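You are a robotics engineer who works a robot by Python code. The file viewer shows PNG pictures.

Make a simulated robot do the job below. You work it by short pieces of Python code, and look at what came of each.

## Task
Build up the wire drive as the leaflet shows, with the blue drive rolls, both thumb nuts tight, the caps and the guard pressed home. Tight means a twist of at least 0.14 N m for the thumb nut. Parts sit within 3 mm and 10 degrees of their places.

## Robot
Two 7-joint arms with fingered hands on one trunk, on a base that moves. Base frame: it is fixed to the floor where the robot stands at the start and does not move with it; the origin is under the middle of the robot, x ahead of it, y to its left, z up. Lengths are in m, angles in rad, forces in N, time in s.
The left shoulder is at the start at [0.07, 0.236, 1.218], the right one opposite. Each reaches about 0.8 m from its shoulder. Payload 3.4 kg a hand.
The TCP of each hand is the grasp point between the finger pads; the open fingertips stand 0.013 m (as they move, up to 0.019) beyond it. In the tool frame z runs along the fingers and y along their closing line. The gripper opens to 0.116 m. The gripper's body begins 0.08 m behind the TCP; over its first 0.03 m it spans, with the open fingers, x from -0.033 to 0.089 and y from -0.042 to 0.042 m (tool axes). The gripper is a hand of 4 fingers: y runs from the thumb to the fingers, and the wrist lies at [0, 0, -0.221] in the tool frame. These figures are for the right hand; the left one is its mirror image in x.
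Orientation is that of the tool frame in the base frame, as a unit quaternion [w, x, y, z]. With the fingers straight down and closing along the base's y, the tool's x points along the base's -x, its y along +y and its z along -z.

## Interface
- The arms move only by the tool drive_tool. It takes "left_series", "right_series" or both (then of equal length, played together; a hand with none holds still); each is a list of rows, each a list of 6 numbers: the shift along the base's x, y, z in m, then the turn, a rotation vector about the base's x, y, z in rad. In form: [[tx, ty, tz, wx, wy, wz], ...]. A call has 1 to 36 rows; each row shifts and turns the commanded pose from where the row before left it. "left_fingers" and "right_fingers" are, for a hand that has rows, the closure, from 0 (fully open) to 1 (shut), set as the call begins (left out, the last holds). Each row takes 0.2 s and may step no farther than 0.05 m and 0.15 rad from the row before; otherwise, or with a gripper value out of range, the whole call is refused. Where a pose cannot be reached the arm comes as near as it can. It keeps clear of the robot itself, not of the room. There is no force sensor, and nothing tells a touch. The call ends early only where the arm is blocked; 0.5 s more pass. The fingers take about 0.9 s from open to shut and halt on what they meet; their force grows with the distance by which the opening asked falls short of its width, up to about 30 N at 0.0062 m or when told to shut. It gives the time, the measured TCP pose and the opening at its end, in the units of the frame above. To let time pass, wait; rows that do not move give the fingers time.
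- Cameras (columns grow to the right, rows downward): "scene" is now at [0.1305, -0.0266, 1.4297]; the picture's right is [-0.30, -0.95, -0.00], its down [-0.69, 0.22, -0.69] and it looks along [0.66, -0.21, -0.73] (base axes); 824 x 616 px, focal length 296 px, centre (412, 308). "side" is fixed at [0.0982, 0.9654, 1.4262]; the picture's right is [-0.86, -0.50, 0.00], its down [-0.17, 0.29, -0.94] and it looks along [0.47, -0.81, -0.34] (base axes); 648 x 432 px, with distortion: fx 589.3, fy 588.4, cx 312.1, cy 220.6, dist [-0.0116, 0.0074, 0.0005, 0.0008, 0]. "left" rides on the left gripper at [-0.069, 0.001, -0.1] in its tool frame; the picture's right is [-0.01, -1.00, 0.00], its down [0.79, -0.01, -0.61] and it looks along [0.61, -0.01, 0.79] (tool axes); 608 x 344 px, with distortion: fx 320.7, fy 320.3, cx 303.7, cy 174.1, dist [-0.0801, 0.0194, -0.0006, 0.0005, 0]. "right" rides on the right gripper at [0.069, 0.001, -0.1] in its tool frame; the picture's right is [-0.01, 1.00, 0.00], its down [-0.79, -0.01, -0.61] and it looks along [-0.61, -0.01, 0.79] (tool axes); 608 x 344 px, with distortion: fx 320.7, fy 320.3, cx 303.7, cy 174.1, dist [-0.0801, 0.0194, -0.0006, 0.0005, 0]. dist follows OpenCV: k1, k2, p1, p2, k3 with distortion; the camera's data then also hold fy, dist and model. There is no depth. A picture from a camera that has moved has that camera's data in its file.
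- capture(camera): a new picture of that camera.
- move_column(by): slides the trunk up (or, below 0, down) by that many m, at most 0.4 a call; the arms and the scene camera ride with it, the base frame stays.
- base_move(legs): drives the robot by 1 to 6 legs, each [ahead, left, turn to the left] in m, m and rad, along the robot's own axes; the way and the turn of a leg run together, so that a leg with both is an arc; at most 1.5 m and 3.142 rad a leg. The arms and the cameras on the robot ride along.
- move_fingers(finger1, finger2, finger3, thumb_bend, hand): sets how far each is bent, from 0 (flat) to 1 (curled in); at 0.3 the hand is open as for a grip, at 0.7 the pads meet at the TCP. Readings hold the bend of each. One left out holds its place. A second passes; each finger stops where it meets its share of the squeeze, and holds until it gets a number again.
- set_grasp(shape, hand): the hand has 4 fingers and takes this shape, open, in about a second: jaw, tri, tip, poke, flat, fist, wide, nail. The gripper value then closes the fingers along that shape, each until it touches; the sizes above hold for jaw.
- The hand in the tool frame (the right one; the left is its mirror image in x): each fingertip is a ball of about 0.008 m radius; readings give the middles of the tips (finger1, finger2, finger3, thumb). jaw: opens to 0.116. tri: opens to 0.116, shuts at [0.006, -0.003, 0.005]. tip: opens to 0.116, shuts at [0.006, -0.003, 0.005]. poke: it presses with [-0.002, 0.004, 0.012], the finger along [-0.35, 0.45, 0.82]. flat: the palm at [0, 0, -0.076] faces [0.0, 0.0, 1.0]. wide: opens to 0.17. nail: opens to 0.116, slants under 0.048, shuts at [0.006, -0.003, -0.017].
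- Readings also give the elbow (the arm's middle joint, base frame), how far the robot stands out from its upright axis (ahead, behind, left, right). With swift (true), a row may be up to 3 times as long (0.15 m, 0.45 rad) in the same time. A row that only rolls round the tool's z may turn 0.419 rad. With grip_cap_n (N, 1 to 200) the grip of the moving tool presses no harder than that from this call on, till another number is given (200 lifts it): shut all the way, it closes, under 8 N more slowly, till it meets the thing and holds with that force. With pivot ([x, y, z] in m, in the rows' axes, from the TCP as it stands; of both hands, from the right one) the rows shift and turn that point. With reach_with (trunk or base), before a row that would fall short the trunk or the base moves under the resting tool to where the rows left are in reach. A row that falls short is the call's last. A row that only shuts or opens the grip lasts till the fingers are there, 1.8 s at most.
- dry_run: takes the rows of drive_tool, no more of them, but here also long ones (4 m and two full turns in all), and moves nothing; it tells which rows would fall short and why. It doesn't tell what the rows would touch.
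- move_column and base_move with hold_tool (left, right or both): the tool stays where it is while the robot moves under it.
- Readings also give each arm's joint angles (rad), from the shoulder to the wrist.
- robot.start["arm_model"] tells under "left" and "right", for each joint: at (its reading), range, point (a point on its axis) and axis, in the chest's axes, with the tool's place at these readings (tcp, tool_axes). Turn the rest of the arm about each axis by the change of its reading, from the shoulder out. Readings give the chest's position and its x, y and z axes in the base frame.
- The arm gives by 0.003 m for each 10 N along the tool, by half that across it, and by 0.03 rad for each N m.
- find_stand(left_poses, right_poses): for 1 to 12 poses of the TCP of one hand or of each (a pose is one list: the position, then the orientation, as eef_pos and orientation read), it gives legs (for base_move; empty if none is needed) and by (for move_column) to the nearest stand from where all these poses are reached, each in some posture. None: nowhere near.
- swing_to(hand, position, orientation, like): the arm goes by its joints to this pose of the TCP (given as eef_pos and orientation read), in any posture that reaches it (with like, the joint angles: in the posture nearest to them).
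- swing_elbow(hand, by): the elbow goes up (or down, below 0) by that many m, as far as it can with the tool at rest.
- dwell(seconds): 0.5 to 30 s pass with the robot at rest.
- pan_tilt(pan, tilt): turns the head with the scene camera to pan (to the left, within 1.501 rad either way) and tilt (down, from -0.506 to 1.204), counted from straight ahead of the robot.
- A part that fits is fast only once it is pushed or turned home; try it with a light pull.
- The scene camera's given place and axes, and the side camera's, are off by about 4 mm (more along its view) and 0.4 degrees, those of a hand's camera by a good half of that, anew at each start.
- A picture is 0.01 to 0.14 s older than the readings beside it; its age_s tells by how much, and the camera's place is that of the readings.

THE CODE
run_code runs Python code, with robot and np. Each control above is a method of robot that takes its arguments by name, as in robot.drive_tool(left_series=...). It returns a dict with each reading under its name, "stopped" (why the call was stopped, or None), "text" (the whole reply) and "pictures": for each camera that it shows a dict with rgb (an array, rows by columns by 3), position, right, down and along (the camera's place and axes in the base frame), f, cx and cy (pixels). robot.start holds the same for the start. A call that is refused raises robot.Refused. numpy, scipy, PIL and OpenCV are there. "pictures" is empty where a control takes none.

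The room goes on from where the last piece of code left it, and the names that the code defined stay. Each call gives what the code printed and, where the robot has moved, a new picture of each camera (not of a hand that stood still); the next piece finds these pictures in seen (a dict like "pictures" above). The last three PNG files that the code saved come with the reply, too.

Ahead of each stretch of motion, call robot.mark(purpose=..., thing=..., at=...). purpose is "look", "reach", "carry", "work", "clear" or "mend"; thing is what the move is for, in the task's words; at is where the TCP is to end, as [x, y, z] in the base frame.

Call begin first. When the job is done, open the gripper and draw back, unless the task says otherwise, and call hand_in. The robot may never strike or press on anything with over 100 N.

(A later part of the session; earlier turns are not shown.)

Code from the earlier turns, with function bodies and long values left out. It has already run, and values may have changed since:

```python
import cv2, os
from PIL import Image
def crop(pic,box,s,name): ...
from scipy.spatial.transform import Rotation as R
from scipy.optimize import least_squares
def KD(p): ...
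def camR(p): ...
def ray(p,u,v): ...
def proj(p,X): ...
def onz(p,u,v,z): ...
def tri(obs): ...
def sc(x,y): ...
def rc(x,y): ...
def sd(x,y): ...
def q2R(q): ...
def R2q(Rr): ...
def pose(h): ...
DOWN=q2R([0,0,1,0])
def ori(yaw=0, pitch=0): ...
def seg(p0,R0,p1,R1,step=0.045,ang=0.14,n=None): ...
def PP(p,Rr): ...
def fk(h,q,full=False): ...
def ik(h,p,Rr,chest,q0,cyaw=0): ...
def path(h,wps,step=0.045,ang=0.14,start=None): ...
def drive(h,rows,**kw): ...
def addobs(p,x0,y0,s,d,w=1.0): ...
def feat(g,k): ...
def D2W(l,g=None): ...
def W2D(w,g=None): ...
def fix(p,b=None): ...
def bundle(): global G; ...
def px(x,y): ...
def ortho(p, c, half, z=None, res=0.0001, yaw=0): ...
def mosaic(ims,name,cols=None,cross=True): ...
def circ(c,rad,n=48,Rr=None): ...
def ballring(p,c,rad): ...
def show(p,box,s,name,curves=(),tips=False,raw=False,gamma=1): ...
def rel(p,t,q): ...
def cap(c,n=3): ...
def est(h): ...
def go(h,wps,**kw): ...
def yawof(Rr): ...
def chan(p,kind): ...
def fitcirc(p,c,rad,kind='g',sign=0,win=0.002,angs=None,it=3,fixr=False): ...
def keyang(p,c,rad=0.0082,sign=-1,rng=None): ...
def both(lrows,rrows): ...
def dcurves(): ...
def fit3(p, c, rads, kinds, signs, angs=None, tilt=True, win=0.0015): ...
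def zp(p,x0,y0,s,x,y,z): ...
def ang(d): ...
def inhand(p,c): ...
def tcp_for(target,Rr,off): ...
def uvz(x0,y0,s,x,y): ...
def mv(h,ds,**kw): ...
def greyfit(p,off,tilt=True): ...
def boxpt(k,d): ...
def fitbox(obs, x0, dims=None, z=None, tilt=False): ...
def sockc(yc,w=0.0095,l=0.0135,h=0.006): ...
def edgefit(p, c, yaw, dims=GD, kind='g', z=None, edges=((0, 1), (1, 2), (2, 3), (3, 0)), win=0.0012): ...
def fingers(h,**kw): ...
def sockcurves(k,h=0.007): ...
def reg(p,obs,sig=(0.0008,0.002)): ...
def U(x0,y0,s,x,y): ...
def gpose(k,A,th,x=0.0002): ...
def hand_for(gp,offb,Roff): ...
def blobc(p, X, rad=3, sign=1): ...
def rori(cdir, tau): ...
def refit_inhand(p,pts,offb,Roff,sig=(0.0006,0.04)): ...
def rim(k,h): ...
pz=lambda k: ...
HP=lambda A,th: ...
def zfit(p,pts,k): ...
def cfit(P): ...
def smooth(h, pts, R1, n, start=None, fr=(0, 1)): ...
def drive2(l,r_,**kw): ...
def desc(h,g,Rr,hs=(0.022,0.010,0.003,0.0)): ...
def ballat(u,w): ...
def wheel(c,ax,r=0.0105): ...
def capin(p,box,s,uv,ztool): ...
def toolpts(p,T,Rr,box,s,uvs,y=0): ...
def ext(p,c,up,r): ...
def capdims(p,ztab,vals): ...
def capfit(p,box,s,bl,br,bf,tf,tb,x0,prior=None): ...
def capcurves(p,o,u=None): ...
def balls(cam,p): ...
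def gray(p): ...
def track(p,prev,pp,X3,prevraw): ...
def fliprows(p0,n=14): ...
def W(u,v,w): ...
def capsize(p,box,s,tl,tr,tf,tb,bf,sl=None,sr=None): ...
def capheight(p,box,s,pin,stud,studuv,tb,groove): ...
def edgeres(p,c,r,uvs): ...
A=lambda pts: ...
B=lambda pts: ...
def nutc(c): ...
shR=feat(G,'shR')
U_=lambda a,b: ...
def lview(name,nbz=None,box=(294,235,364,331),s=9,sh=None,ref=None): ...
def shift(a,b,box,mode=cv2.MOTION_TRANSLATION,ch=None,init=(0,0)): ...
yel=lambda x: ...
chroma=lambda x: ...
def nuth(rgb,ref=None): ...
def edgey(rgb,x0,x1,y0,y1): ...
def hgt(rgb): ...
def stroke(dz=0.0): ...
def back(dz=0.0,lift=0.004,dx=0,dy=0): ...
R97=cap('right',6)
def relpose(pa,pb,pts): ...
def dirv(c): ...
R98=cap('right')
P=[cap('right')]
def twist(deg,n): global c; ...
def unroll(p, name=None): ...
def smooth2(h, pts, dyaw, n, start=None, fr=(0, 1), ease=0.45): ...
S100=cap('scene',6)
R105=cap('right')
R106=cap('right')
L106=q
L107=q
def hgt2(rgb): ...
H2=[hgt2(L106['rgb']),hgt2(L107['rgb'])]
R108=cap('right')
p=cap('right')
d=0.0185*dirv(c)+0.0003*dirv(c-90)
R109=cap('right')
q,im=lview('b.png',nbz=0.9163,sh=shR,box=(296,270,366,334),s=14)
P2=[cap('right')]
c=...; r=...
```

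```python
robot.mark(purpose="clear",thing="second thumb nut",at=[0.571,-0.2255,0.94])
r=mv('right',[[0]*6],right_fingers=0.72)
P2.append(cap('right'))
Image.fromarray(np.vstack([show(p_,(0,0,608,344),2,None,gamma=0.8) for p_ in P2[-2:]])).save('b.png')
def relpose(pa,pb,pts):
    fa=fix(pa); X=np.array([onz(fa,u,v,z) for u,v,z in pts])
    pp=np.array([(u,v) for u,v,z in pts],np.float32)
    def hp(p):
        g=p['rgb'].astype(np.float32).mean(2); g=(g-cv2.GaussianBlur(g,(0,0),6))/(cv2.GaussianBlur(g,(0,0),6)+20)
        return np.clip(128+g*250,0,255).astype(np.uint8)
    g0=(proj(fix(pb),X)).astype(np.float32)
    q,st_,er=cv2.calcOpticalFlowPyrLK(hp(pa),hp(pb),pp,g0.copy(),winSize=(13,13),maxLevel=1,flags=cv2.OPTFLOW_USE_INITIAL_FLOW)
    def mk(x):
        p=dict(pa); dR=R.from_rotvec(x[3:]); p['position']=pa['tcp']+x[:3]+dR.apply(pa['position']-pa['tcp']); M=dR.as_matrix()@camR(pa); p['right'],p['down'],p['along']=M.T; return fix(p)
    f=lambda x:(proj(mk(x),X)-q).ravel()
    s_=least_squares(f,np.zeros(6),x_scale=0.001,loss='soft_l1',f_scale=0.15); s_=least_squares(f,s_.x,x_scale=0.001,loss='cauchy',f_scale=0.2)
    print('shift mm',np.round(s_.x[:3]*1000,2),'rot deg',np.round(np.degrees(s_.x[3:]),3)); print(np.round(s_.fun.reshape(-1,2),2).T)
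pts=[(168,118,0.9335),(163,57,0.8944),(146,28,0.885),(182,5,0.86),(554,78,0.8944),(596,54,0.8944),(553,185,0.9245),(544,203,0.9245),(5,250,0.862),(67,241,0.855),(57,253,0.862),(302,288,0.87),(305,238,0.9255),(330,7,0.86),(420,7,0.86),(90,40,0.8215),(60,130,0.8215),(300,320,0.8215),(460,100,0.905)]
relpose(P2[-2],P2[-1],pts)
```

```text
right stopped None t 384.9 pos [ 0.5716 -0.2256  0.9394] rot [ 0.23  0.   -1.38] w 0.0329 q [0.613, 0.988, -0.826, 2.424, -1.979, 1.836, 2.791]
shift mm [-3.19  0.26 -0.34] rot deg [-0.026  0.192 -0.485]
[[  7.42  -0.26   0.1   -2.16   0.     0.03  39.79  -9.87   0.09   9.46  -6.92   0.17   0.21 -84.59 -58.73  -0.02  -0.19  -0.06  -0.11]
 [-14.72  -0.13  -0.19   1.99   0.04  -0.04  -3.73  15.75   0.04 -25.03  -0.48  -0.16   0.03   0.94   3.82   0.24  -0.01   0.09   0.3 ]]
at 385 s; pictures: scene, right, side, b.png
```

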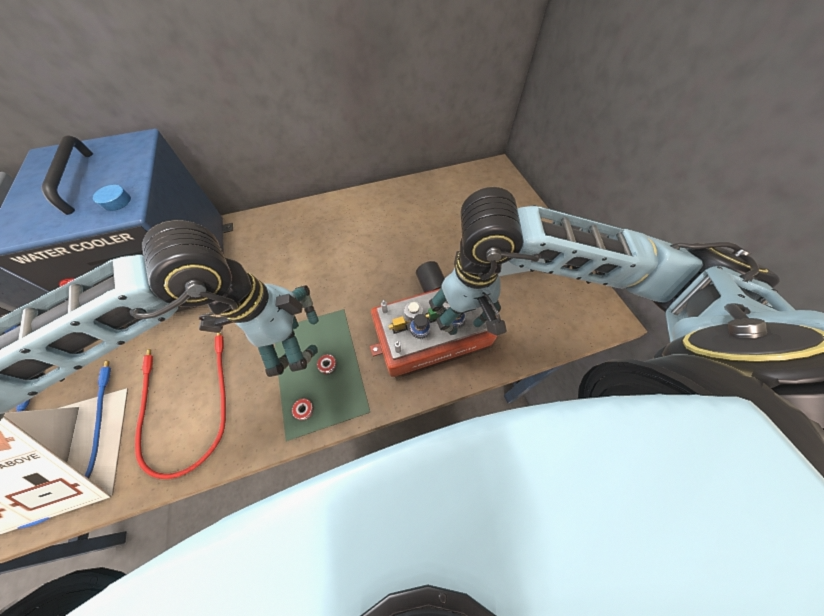

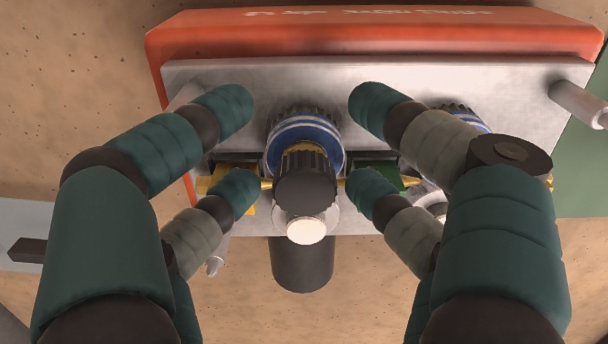

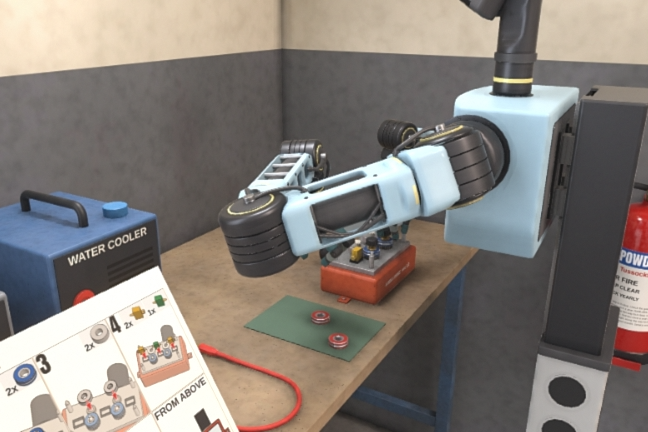

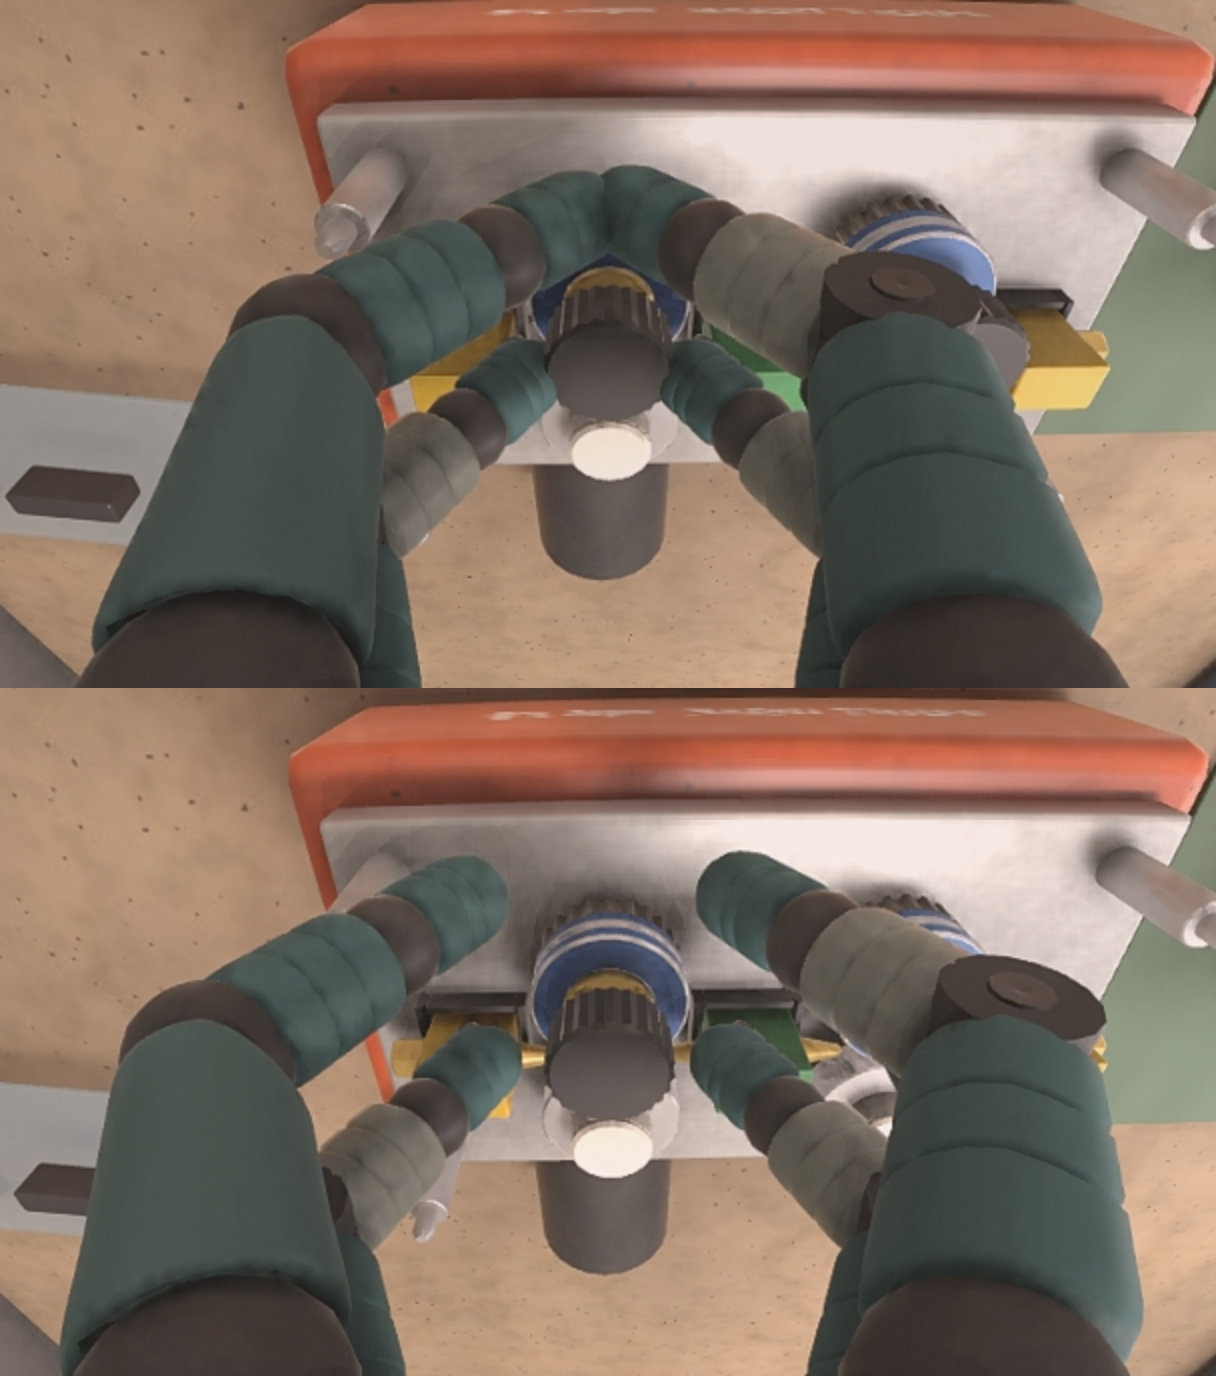

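```python
show(S100,(470,222,580,290),14,'a.png',gamma=0.9)
A=[show(R106,(0,170,100,280),8,None,gamma=0.8),show(P2[-2],(0,180,100,290),8,None,gamma=0.8)]
Image.fromarray(np.hstack(A)).save('b.png')
A=[show(R105,(210,235,330,345),6,None,gamma=0.8),show(R97,(0,165,80,275),6,None,gamma=0.8),show(P[-2],(0,170,80,280),6,None,gamma=0.8)]
Image.fromarray(np.hstack(A)).save('c.png')
```

```text
at 385 s; pictures: a.png, b.png, c.png
```

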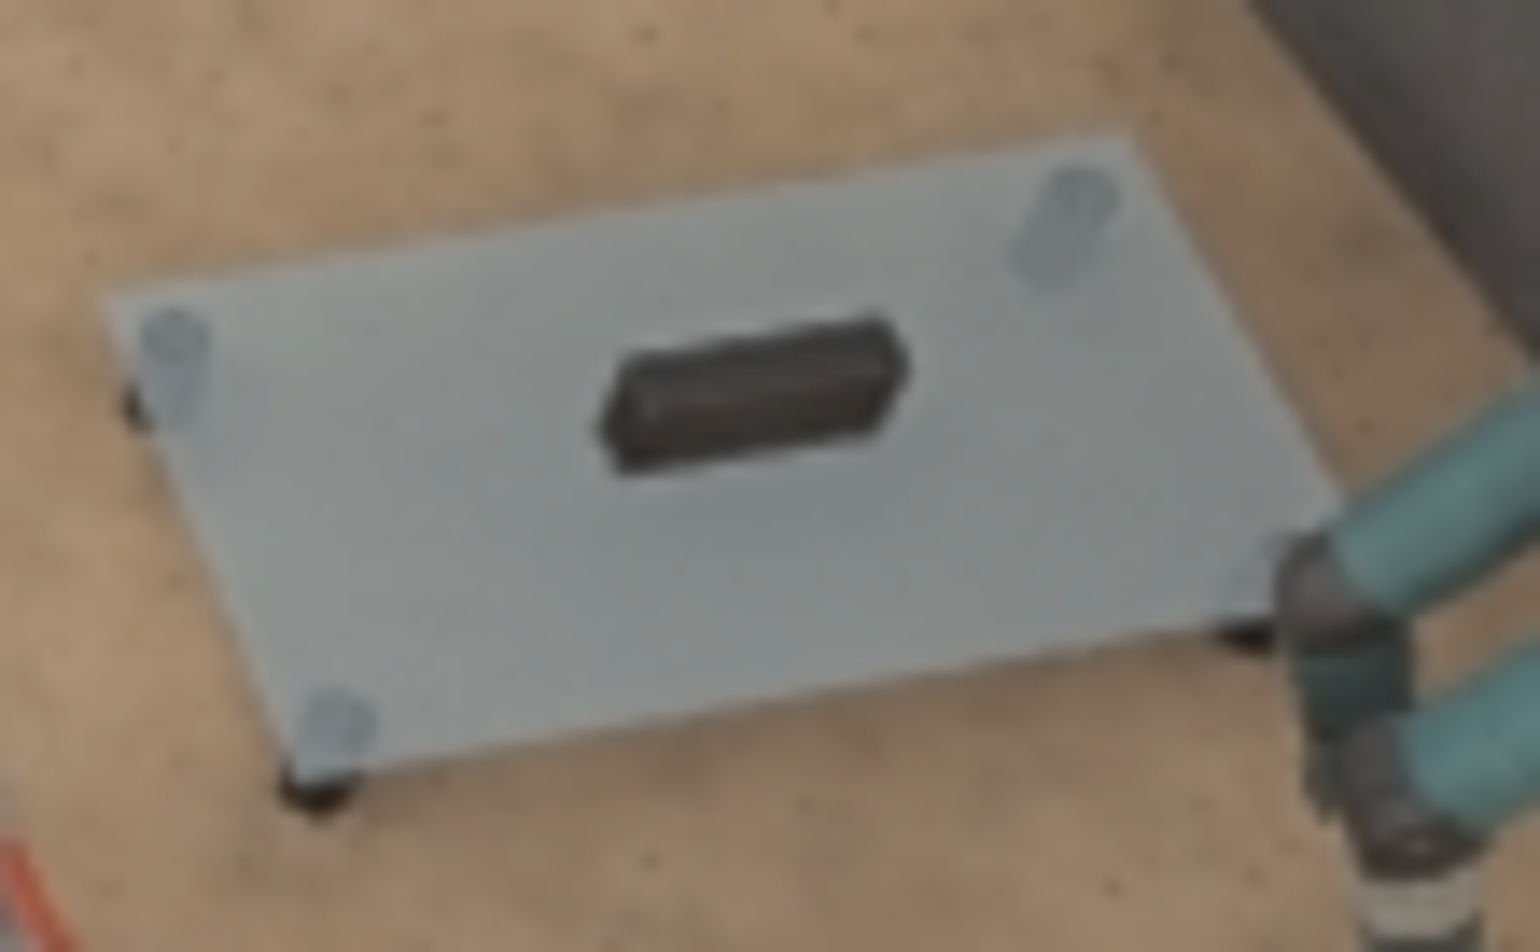

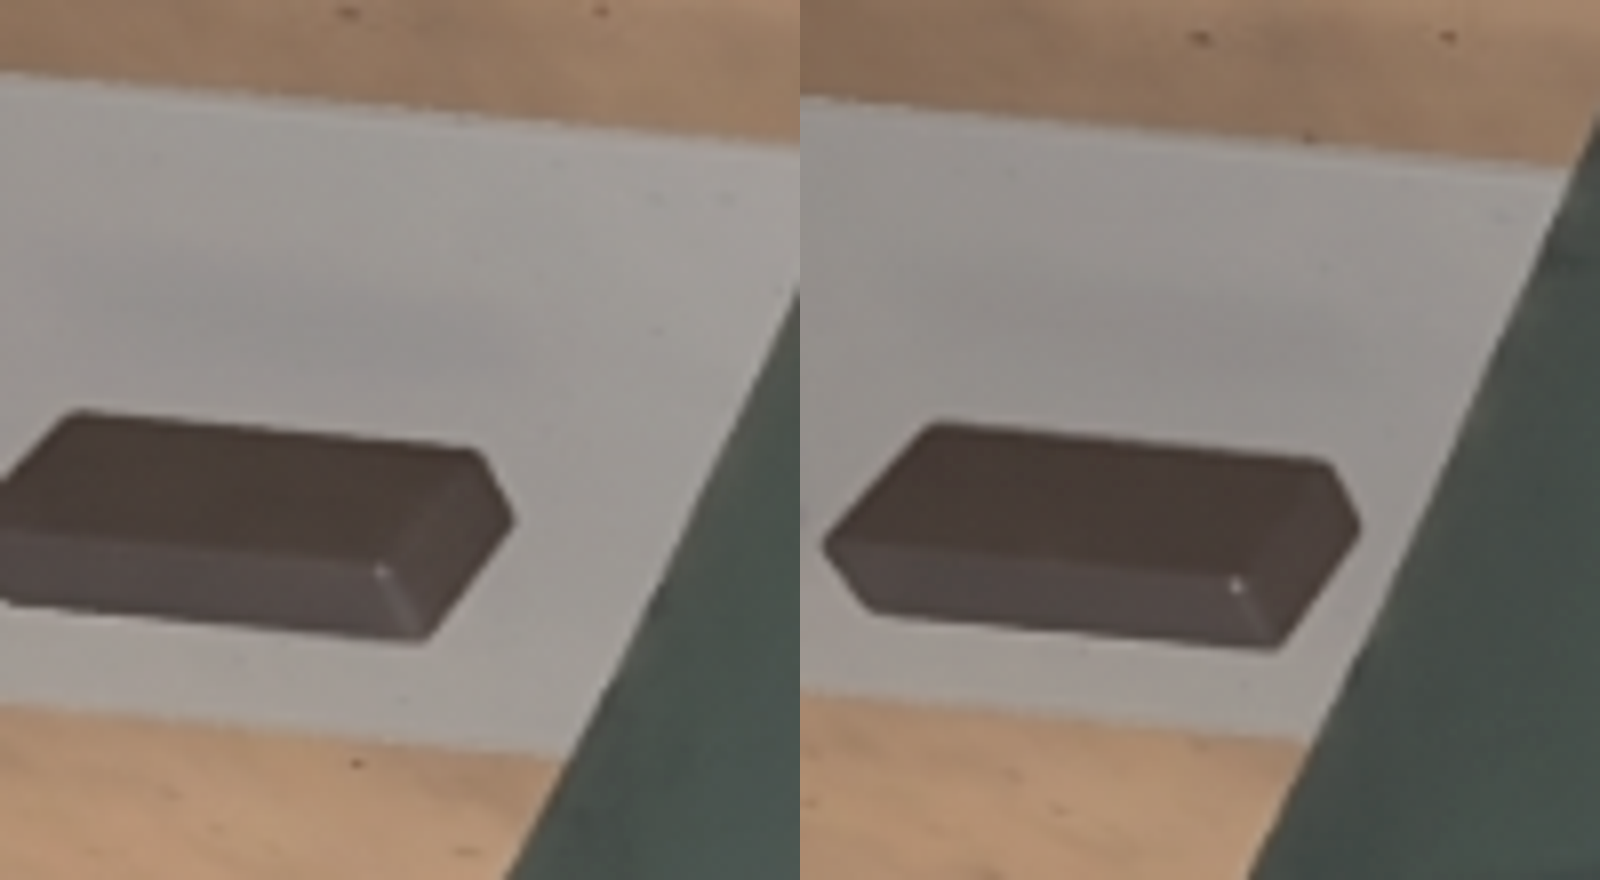

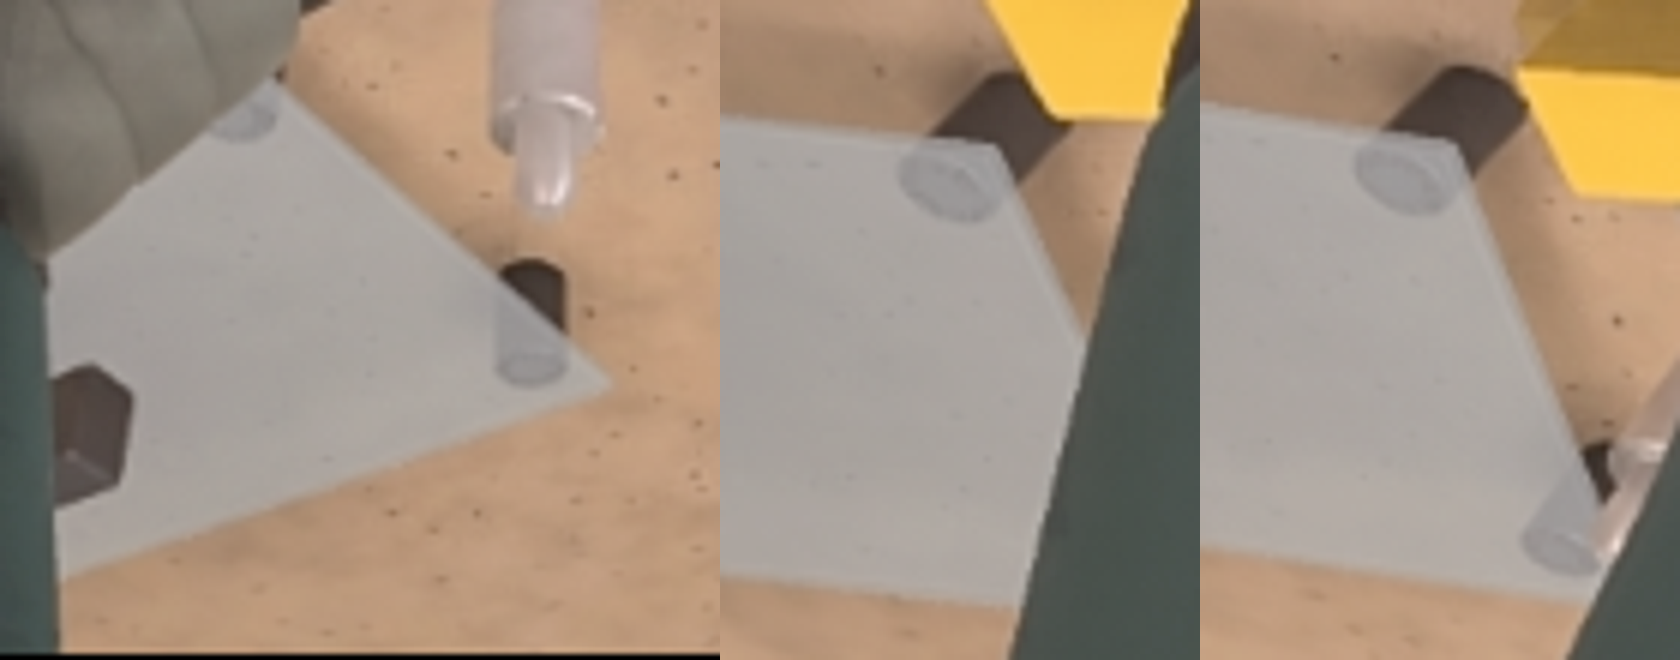

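```python
keys=['cx','cy','yaw','zt','A','B','hw','hl','hz','a','b']
def gl(k,g):
    sx=1 if k[-2]=='F' else -1; sy=1 if k[-1]=='L' else -1
    t=k[:-2]
    return np.array({'c':[sx*g['A'],sy*g['B'],g['zt']],'st':[sx*g['a'],sy*g['b'],g['zt']-0.003],'sb':[sx*g['a'],sy*g['b'],0],'ht':[sx*g['hw'],sy*g['hl'],g['hz']],'hb':[sx*g['hw'],sy*g['hl'],g['zt']]}[t],float)
def gw(k,g): return np.array([g['cx'],g['cy'],0.8215])+R.from_euler('z',g['yaw']).apply(gl(k,g))
def uvc(x0,y0,s,x,y): return np.array([x0+x/s-0.5,y0+y/s-0.5])
OB=[]
def add(p,x0,y0,s,d,w=1):
    for k,(x,y) in d.items(): OB.append((fix(p),k,uvc(x0,y0,s,x,y),w))
add(S100,470,222,14,dict(cFL=(100,297),cFR=(1128,130),cNL=(297,782),stFL=(175,338),stFR=(1082,195),stNL=(338,718),sbFR=(1045,262),sbNL=(317,787),htFL=(622,356),htFR=(882,316),htNR=(910,368),hbNL=(620,477),hbNR=(878,432),hbFL=(597,425)))
add(P2[-2],0,180,8,dict(hbNR=(135,421),hbNL=(525,460),hbFL=(562,528),htNL=(435,583),htFL=(478,652),htNR=(22,545),htFR=(70,612)))
add(R105,210,235,6,dict(cFL=(612,385),cNL=(272,80),stFL=(532,368),sbFL=(532,280),stNL=(243,120)))
add(R97,0,165,6,dict(cNL=(280,145),stNL=(230,190)))
add(P[-2],0,170,6,dict(cNL=(255,145),stNL=(205,182),sbNL=(280,98),stFL=(360,552)))
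x0=np.array([0.726,-0.475,-0.14,0.0245,0.054,0.1,0.007,0.025,0.0445,0.0441,0.0882])
def f(x):
    g=dict(zip(keys,x)); return np.r_[np.concatenate([(proj(p,gw(k,g))[0]-uv)*w for p,k,uv,w in OB]),(x[-2]-0.0441)/0.0005,(x[-1]-0.0882)/0.0005]
s_=least_squares(f,x0,x_scale=0.001,loss='soft_l1',f_scale=0.5); GU=dict(zip(keys,s_.x)); print({k:round(v,4) for k,v in GU.items()},np.degrees(GU['yaw']))
for (p,k,uv,w),e in zip(OB,s_.fun[:-2].reshape(-1,2)): print(k,np.round(e,1),end='; ')
```

```text
{'cx': np.float64(0.7275), 'cy': np.float64(-0.4785), 'yaw': np.float64(-0.1456), 'zt': np.float64(0.0223), 'A': np.float64(0.0543), 'B': np.float64(0.1015), 'hw': np.float64(0.0061), 'hl': np.float64(0.0238), 'hz': np.float64(0.0416), 'a': np.float64(0.0441), 'b': np.float64(0.0887)} -8.340093033299778
cFL [-0.1 -0.4]; cFR [1.3 0.1]; cNL [-0.4 -0.8]; stFL [ 0.4 -0.2]; stFR [ 1.2 -0.1]; stNL [0.2 0.2]; sbFR [0.9 0.2]; sbNL [-0.2  0. ]; htFL [ 0.8 -0. ]; htFR [ 0.7 -0. ]; htNR [0.7 0. ]; hbNL [0.4 0.4]; hbNR [0.1 0.7]; hbFL [0.3 0.3]; hbNR [ 0.8 -0.4]; hbNL [ 1.1 -0.3]; hbFL [ 0.7 -0.3]; htNL [0.5 0.5]; htFL [-0.   0.3]; htNR [ 0.6 -0. ]; htFR [0.7 0.2]; cFL [1.  0.2]; cNL [-1.9 -1.8]; stFL [-0.1 -0.1]; sbFL [-0.  -0.1]; stNL [-0.6 -0.6]; cNL [-0.5  2.3]; stNL [-0.5 -0.2]; cNL [-0.   2.4]; stNL [-0.8  0.2]; sbNL [0.3 0.3]; stFL [-0.4 -0. ];
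at 385 s; pictures: none, as the robot has not moved
```

```python
gc=np.array([GU['cx'],GU['cy'],0.8215+GU['zt']]); gy=np.degrees(GU['yaw'])
robot.mark(purpose="reach",thing="guard, by its handle",at=list(gc+[0,0,0.016]))
p0,R0_=est('right'); y0=np.degrees((R0_*DOWN.inv()).as_rotvec()[2])+180; print(y0)
hov=gc+[0,0,0.062]
rows,Q=smooth2('right',[p0+[0,-0.001,0.024],[0.59,-0.262,0.985],[0.665,-0.38,0.97],[0.72,-0.468,0.928],hov],270+gy-y0,14,fr=(2/14,13/14))
print(np.round(Q,3))
t=robot.dry_run(right_series=rows)['text']; print(t[:400])
if t.startswith('every row'):
    r=drive('right',rows); print(r['right_elbow'])
    R110=cap('right'); print(R110['tcp'])
    def gcur(g,W=None):
        W=W or (lambda k:gw(k,g))
        ring=lambda t:np.array([W(t+k) for k in ('FL','FR','NR','NL','FL')])
        dense=lambda Q:np.concatenate([np.linspace(a,b,25) for a,b in zip(Q[:-1],Q[1:])])
        return [dense(ring('c')),dense(ring('ht')),dense(ring('hb'))]+[circ(W(t+k),0.0062) for k in ('FL','NL') for t in('st','sb')]
    def vis(p,c_):
        f=fix(p); d=(c_-f['position'])@f['along']; x=np.abs((c_-f['position'])@f['right']/d); y=np.abs((c_-f['position'])@f['down']/d); return c_[(d>0.02)&(x<1.15)&(y<0.65)]
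    show(R110,(0,0,608,344),2.5,'a.png',gamma=0.8,curves=[vis(R110,c_) for c_ in gcur(GU)])
```

```text
178.55181119741823
right max step 0.03206732826101032 0.13186453693061284
[[ 0.571 -0.226  0.939]
 [ 0.571 -0.225  0.956]
 [ 0.574 -0.232  0.971]
 [ 0.584 -0.251  0.982]
 [ 0.598 -0.276  0.987]
 [ 0.613 -0.301  0.988]
 [ 0.629 -0.325  0.985]
 [ 0.645 -0.35   0.978]
 [ 0.662 -0.376  0.971]
 [ 0.679 -0.402  0.965]
 [ 0.694 -0.427  0.957]
 [ 0.707 -0.448  0.948]
 [ 0.717 -0.463  0.935]
 [ 0.723 -0.473  0.92 ]
 [ 0.727 -0.479  0.906]]
every row is in reach
right fingertips at the last pose, as now bent (base frame): [[0.701, -0.493, 0.903], [0.705, -0.456, 0.902], [0.754, -0.463, 0.902], [0.748, -0.499, 0.902]]
right stopped None t 388.2 pos [ 0.7273 -0.4773  0.9059] rot [ 0.37  0.12 81.56] w 0.0329 q [0.742, 1.168, -0.777, 1.51, -1.862, 1.562, 0.372]
[0.4242, -0.5177, 1.1419]
[ 0.7273 -0.4779  0.9062]
at 388 s; pictures: scene, right, side, a.png
```

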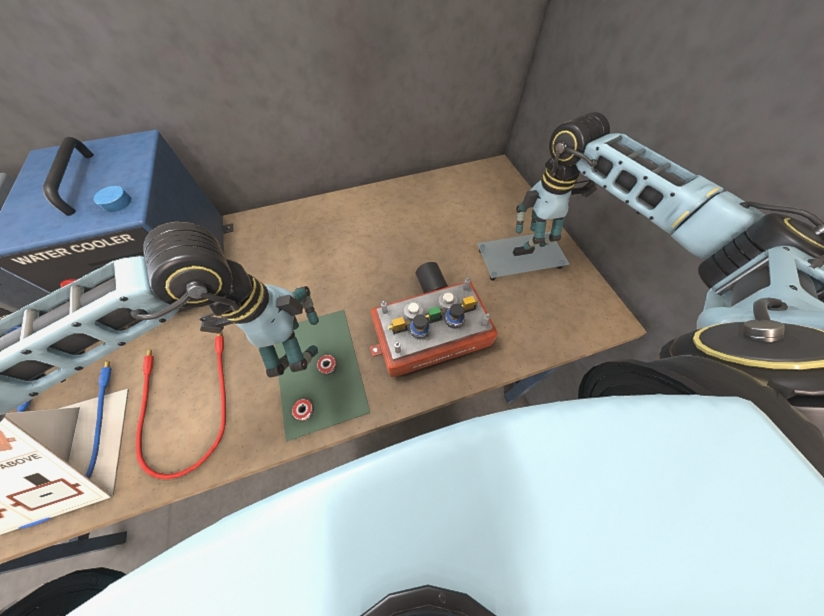

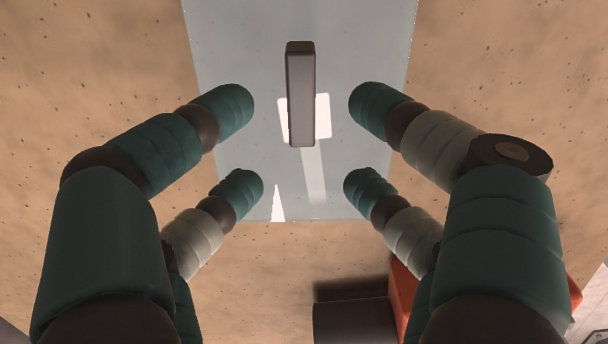

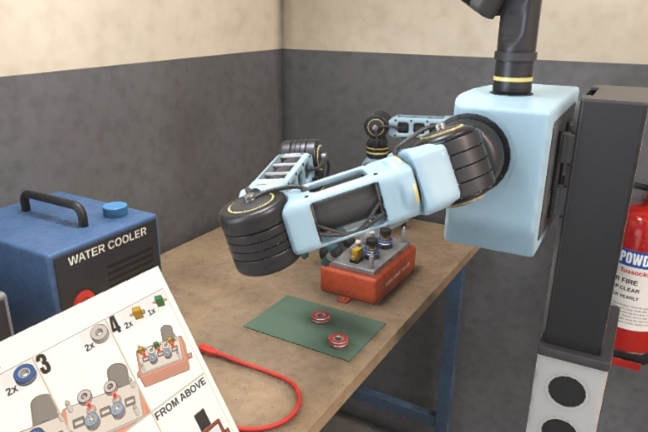

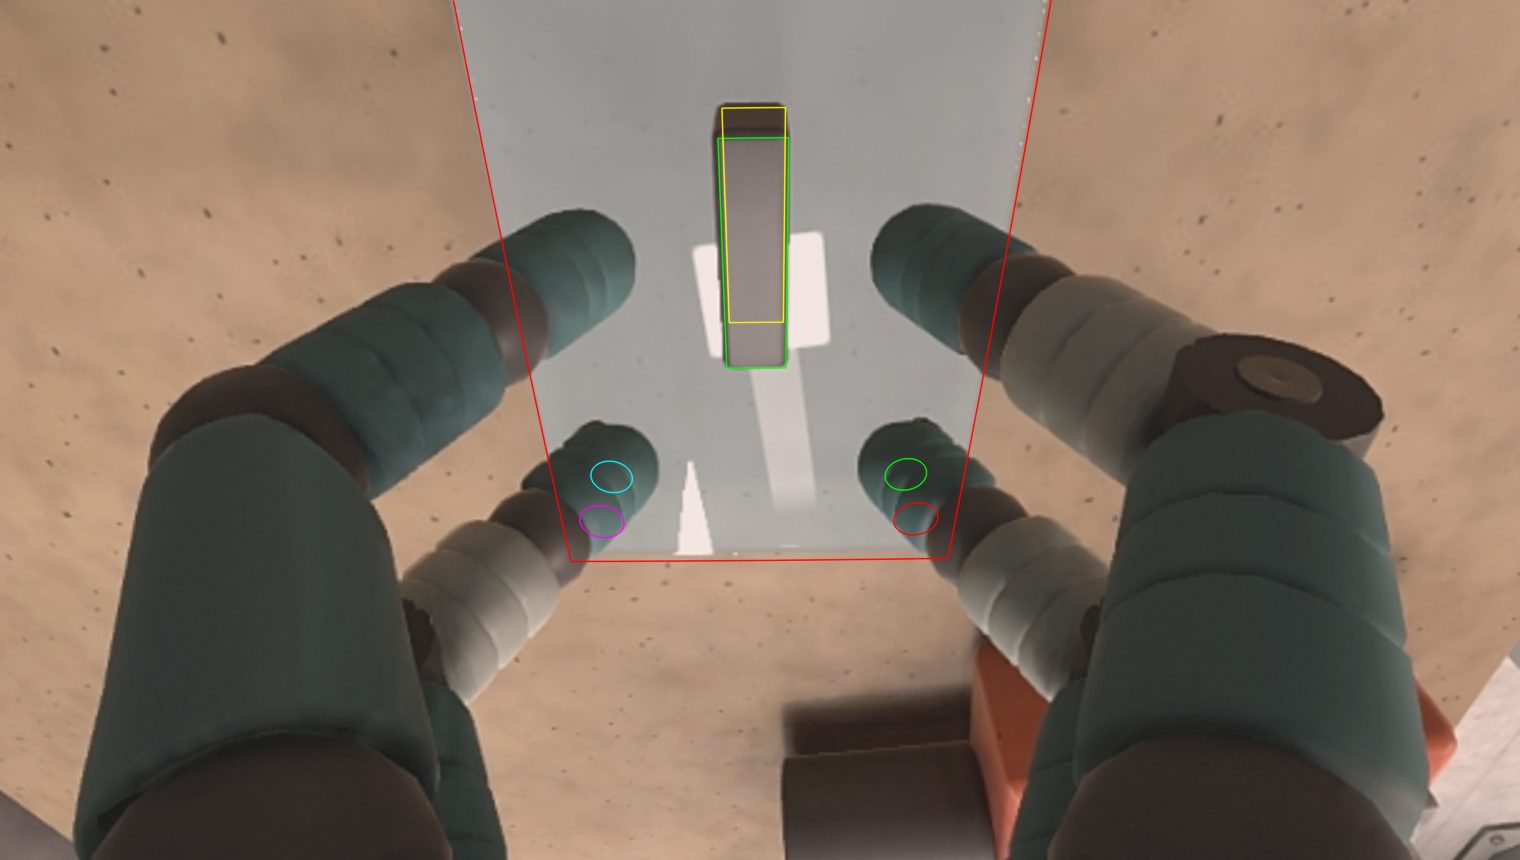

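```python
S110=cap('scene',6)
A=[show(R110,(270,30,335,160),7,None,gamma=0.7,curves=[vis(R110,c_) for c_ in gcur(GU)[:3]]),show(R110,(235,170,380,300),7,None,gamma=0.7,curves=[vis(R110,c_) for c_ in gcur(GU)[:3]])]
Image.fromarray(np.hstack(A)).save('a.png')
show(S110,(470,222,580,290),14,'b.png',gamma=0.9,curves=gcur(GU)[:3]+[circ(gw(t+k,GU),0.0062) for k in ('FL','NL','NR','FR') for t in('st','sb')])
A=[show(R110,(165,0,225,110),8,None,gamma=0.7,curves=[vis(R110,c_) for c_ in gcur(GU)[:1]]),show(R110,(380,0,440,110),8,None,gamma=0.7,curves=[vis(R110,c_) for c_ in gcur(GU)[:1]])]
Image.fromarray(np.hstack(A)).save('c.png')
```

```text
at 388 s; pictures: a.png, b.png, c.png
```

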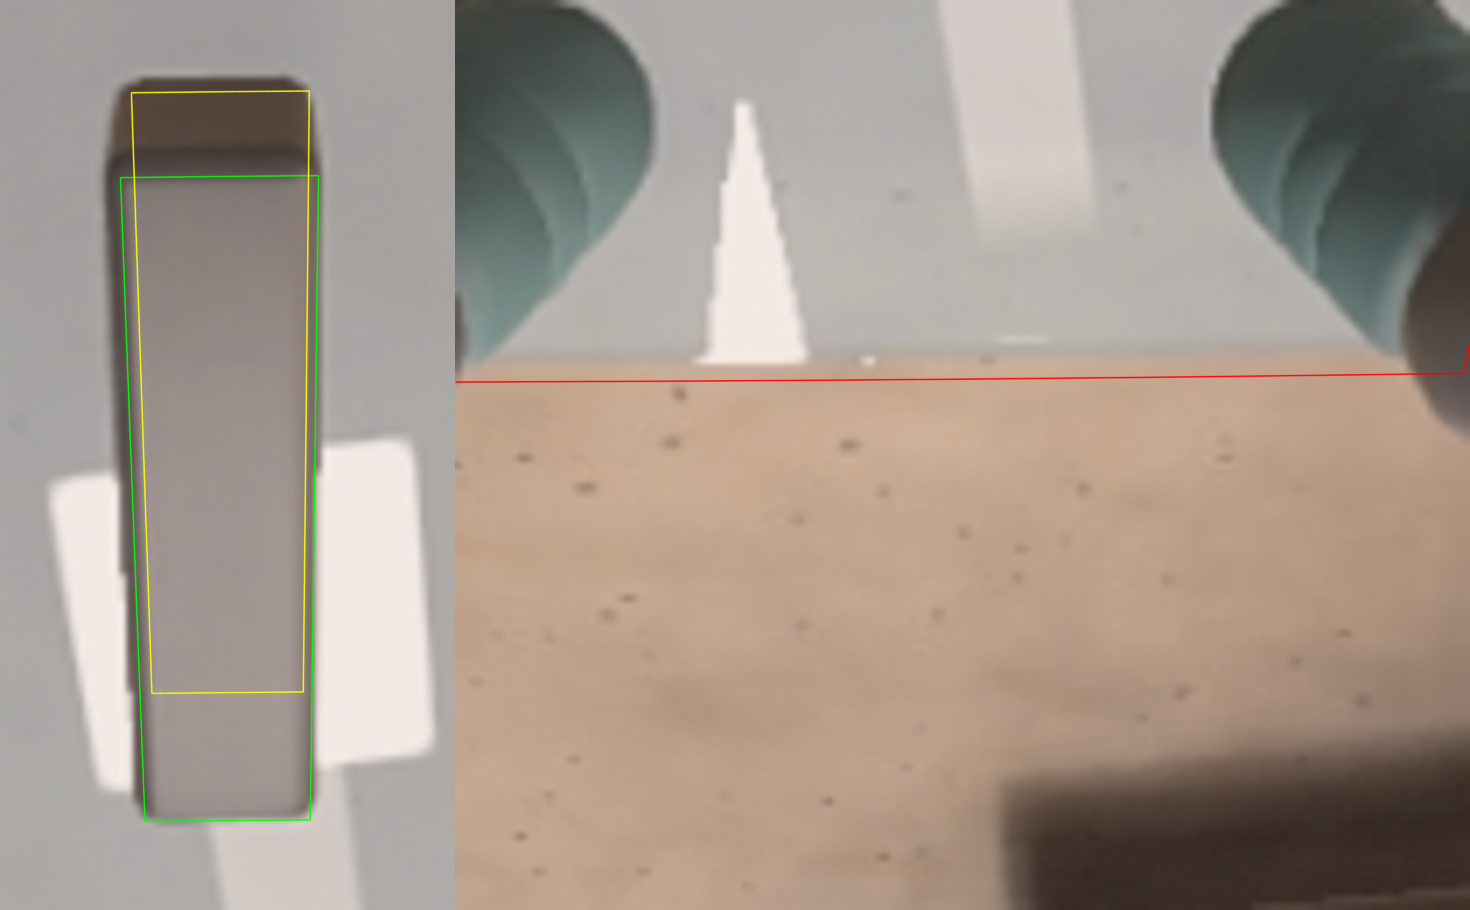

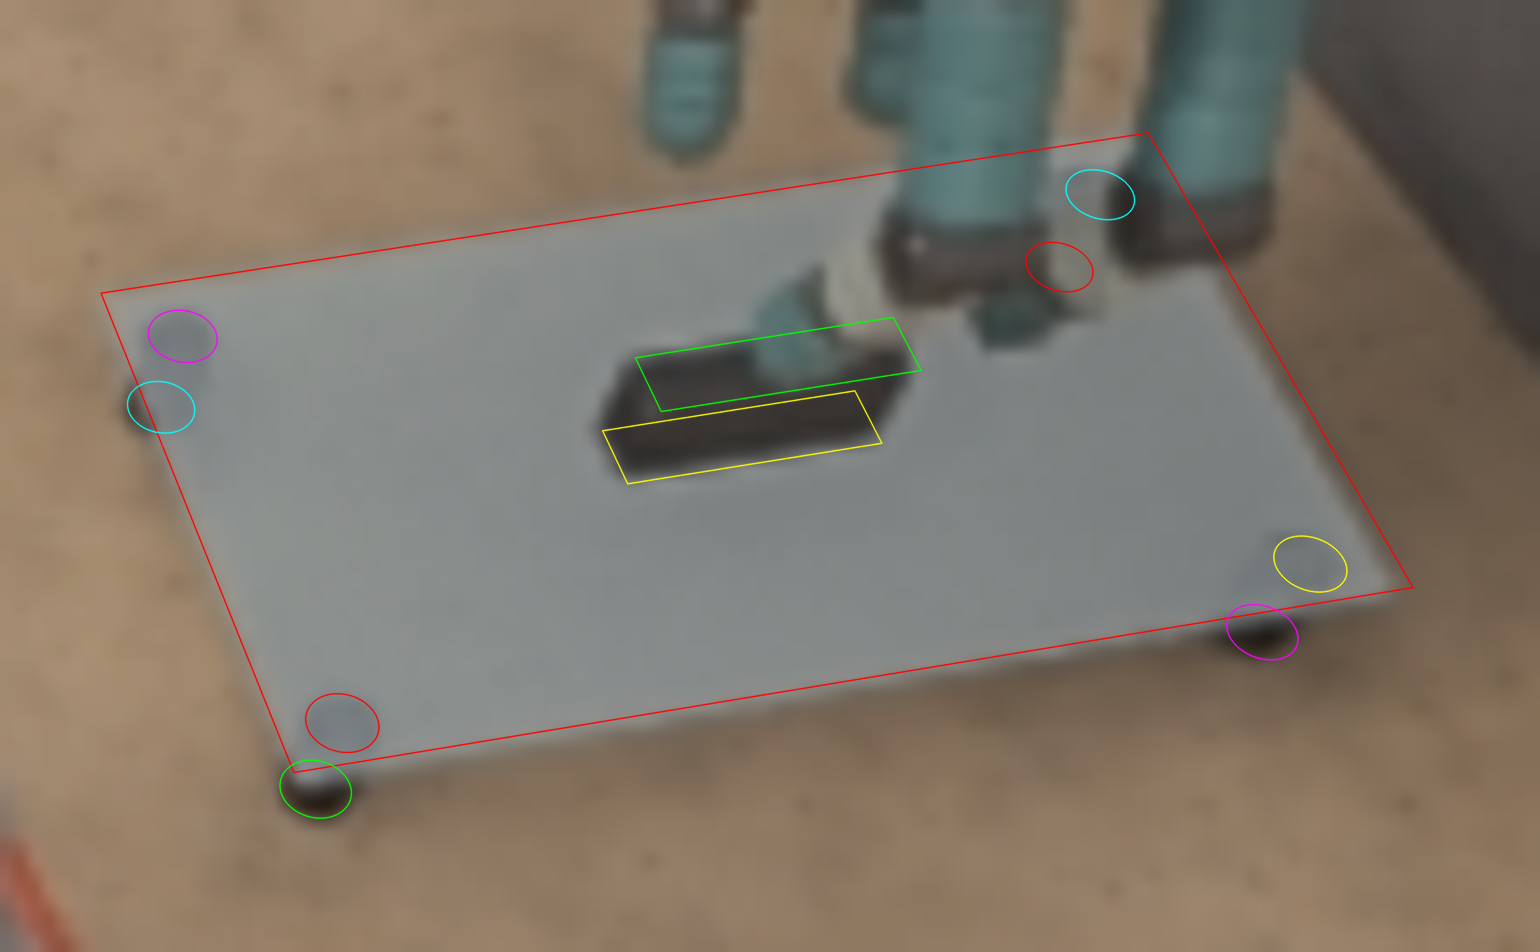

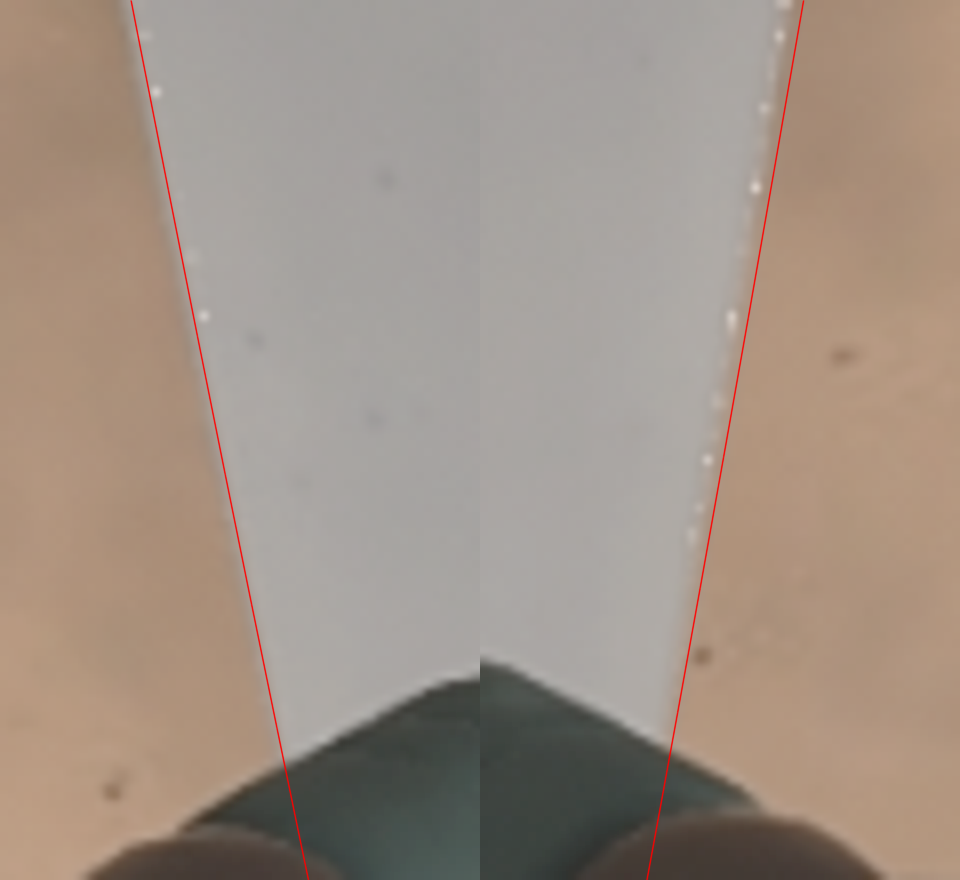

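```python
Rg=rori(270+gy,0)
g=gc+Rg.apply([0.0005,-0.0004,0])+[0,0,0.0160]
r=drive('right',desc('right',g,Rg,hs=(0.028,0.013,0.004,0.0)))
R111=cap('right'); print(R111['tcp'],g)
show(R111,(120,0,490,344),3,'a.png',gamma=0.8,curves=[vis(R111,c_) for c_ in gcur(GU)[:3]])
```

```text
right stopped None t 390.2 pos [ 0.7261 -0.4806  0.8603] rot [-0.25 -0.13 82.05] w 0.0329 q [0.681, 1.131, -0.808, 1.449, -1.902, 1.45, 0.344]
[ 0.7267 -0.4811  0.8608] [ 0.7278 -0.4791  0.8598]
at 390 s; pictures: scene, right, side, a.png
```

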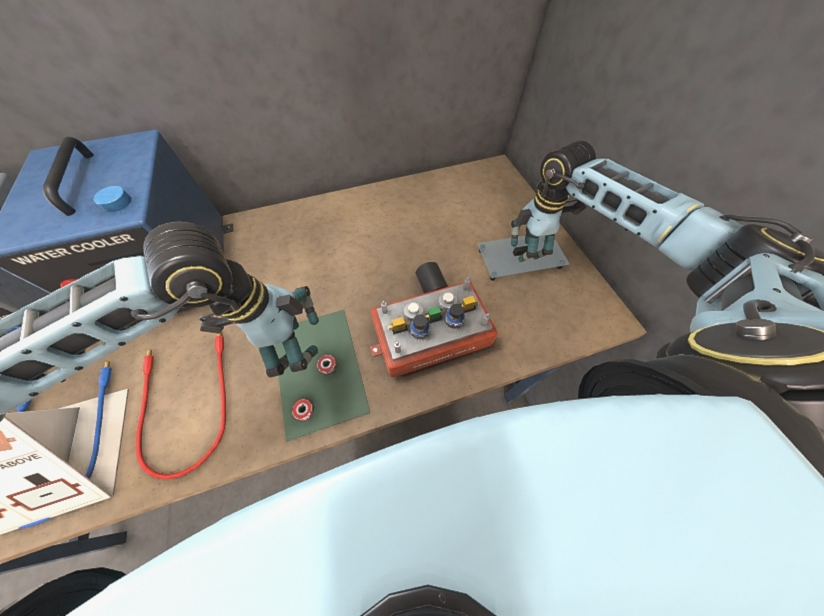

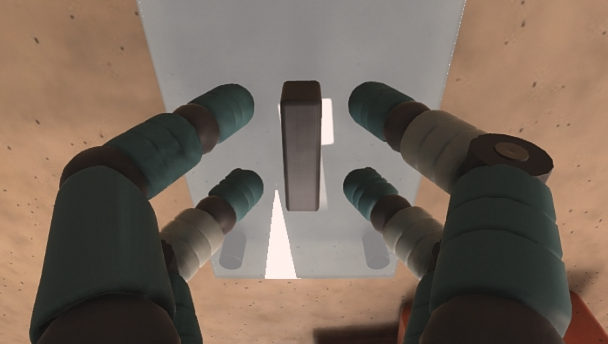

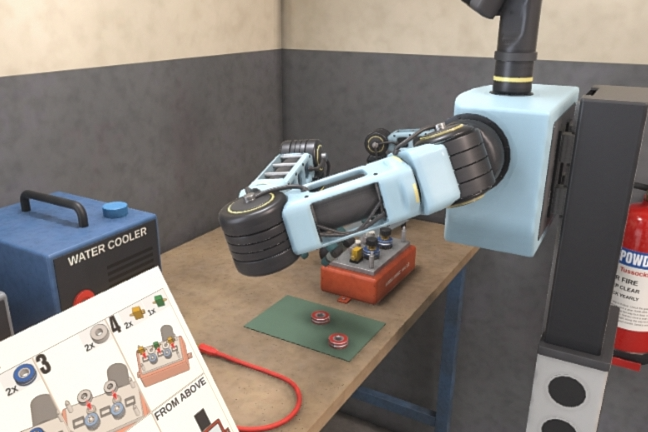

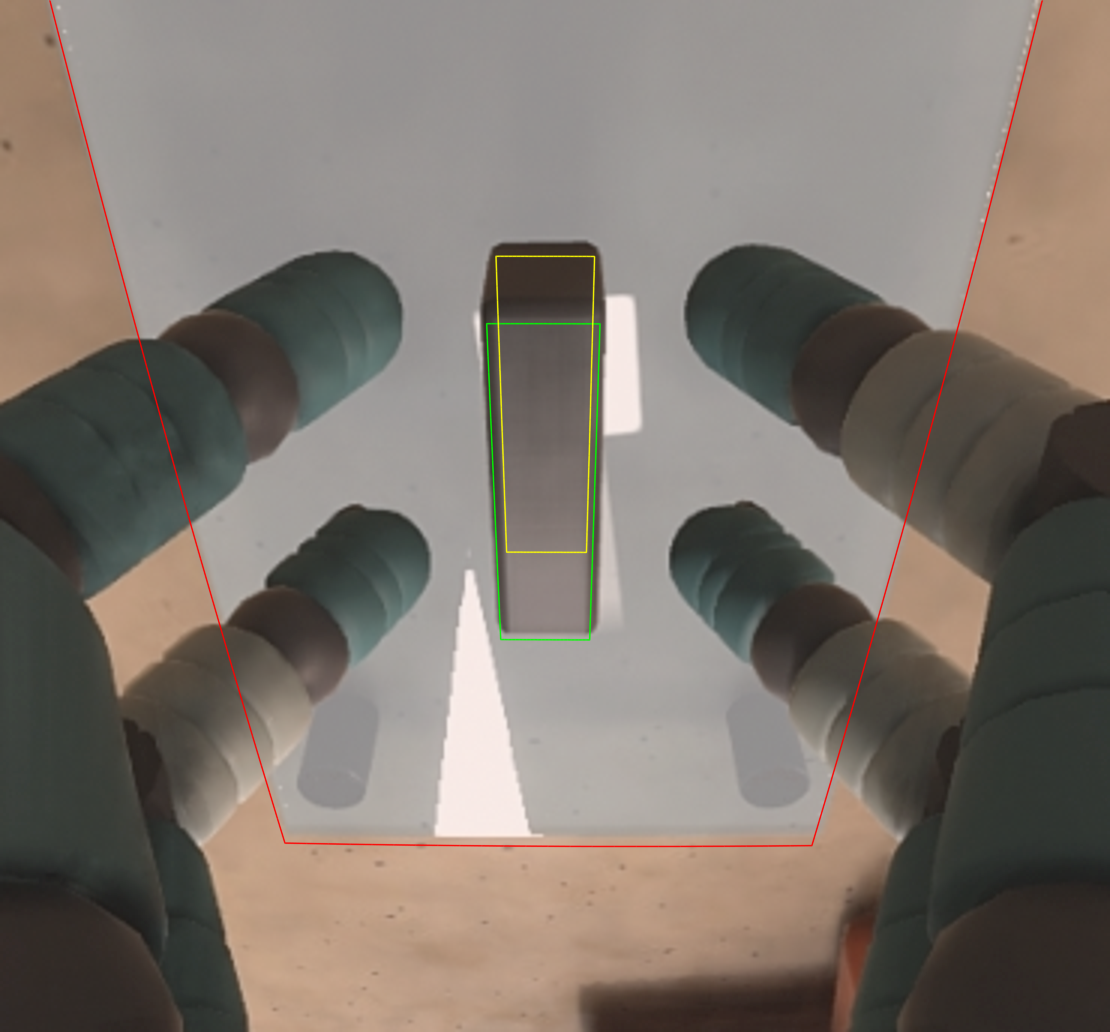

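```python
r=mv('right',[[0]*6],right_fingers=1.0,grip_cap_n=30); print(r['right_fingertips'])
robot.mark(purpose="carry",thing="guard onto the four posts",at=[0.6086,-0.1899,0.965])
r=mv('right',[[0,0,0.005],[0,0,0.011]]); print(r['right_fingertips'])
R112=cap('right',6); print(R112['tcp'])
Image.fromarray(np.hstack([show(p_,(120,0,490,344),2.6,None,gamma=0.8) for p_ in (R111,R112)])).save('a.png')
S112=cap('scene',6); show(S112,(470,205,590,290),12,'b.png',gamma=0.9)
```

```text
right stopped None t 392.0 pos [ 0.7262 -0.4805  0.8602] rot [-0.25 -0.13 82.05] w 0.0112 q [0.681, 1.131, -0.808, 1.449, -1.901, 1.45, 0.344]
[[0.0183, 0.0122, 0.0044], [-0.0184, 0.0122, 0.0037], [-0.0186, -0.0109, 0.0046], [0.0179, -0.0111, 0.0035]]
right stopped None t 392.9 pos [ 0.7269 -0.4787  0.8759] rot [-0.38 -0.13 82.05] w 0.0113 q [0.696, 1.147, -0.798, 1.478, -1.89, 1.484, 0.356]
[[0.0183, 0.0122, 0.0044], [-0.0184, 0.0122, 0.0037], [-0.0186, -0.0109, 0.0046], [0.0179, -0.0111, 0.0035]]
[ 0.7275 -0.4794  0.8759]
at 393 s; pictures: scene, right, side, a.png, b.png
```

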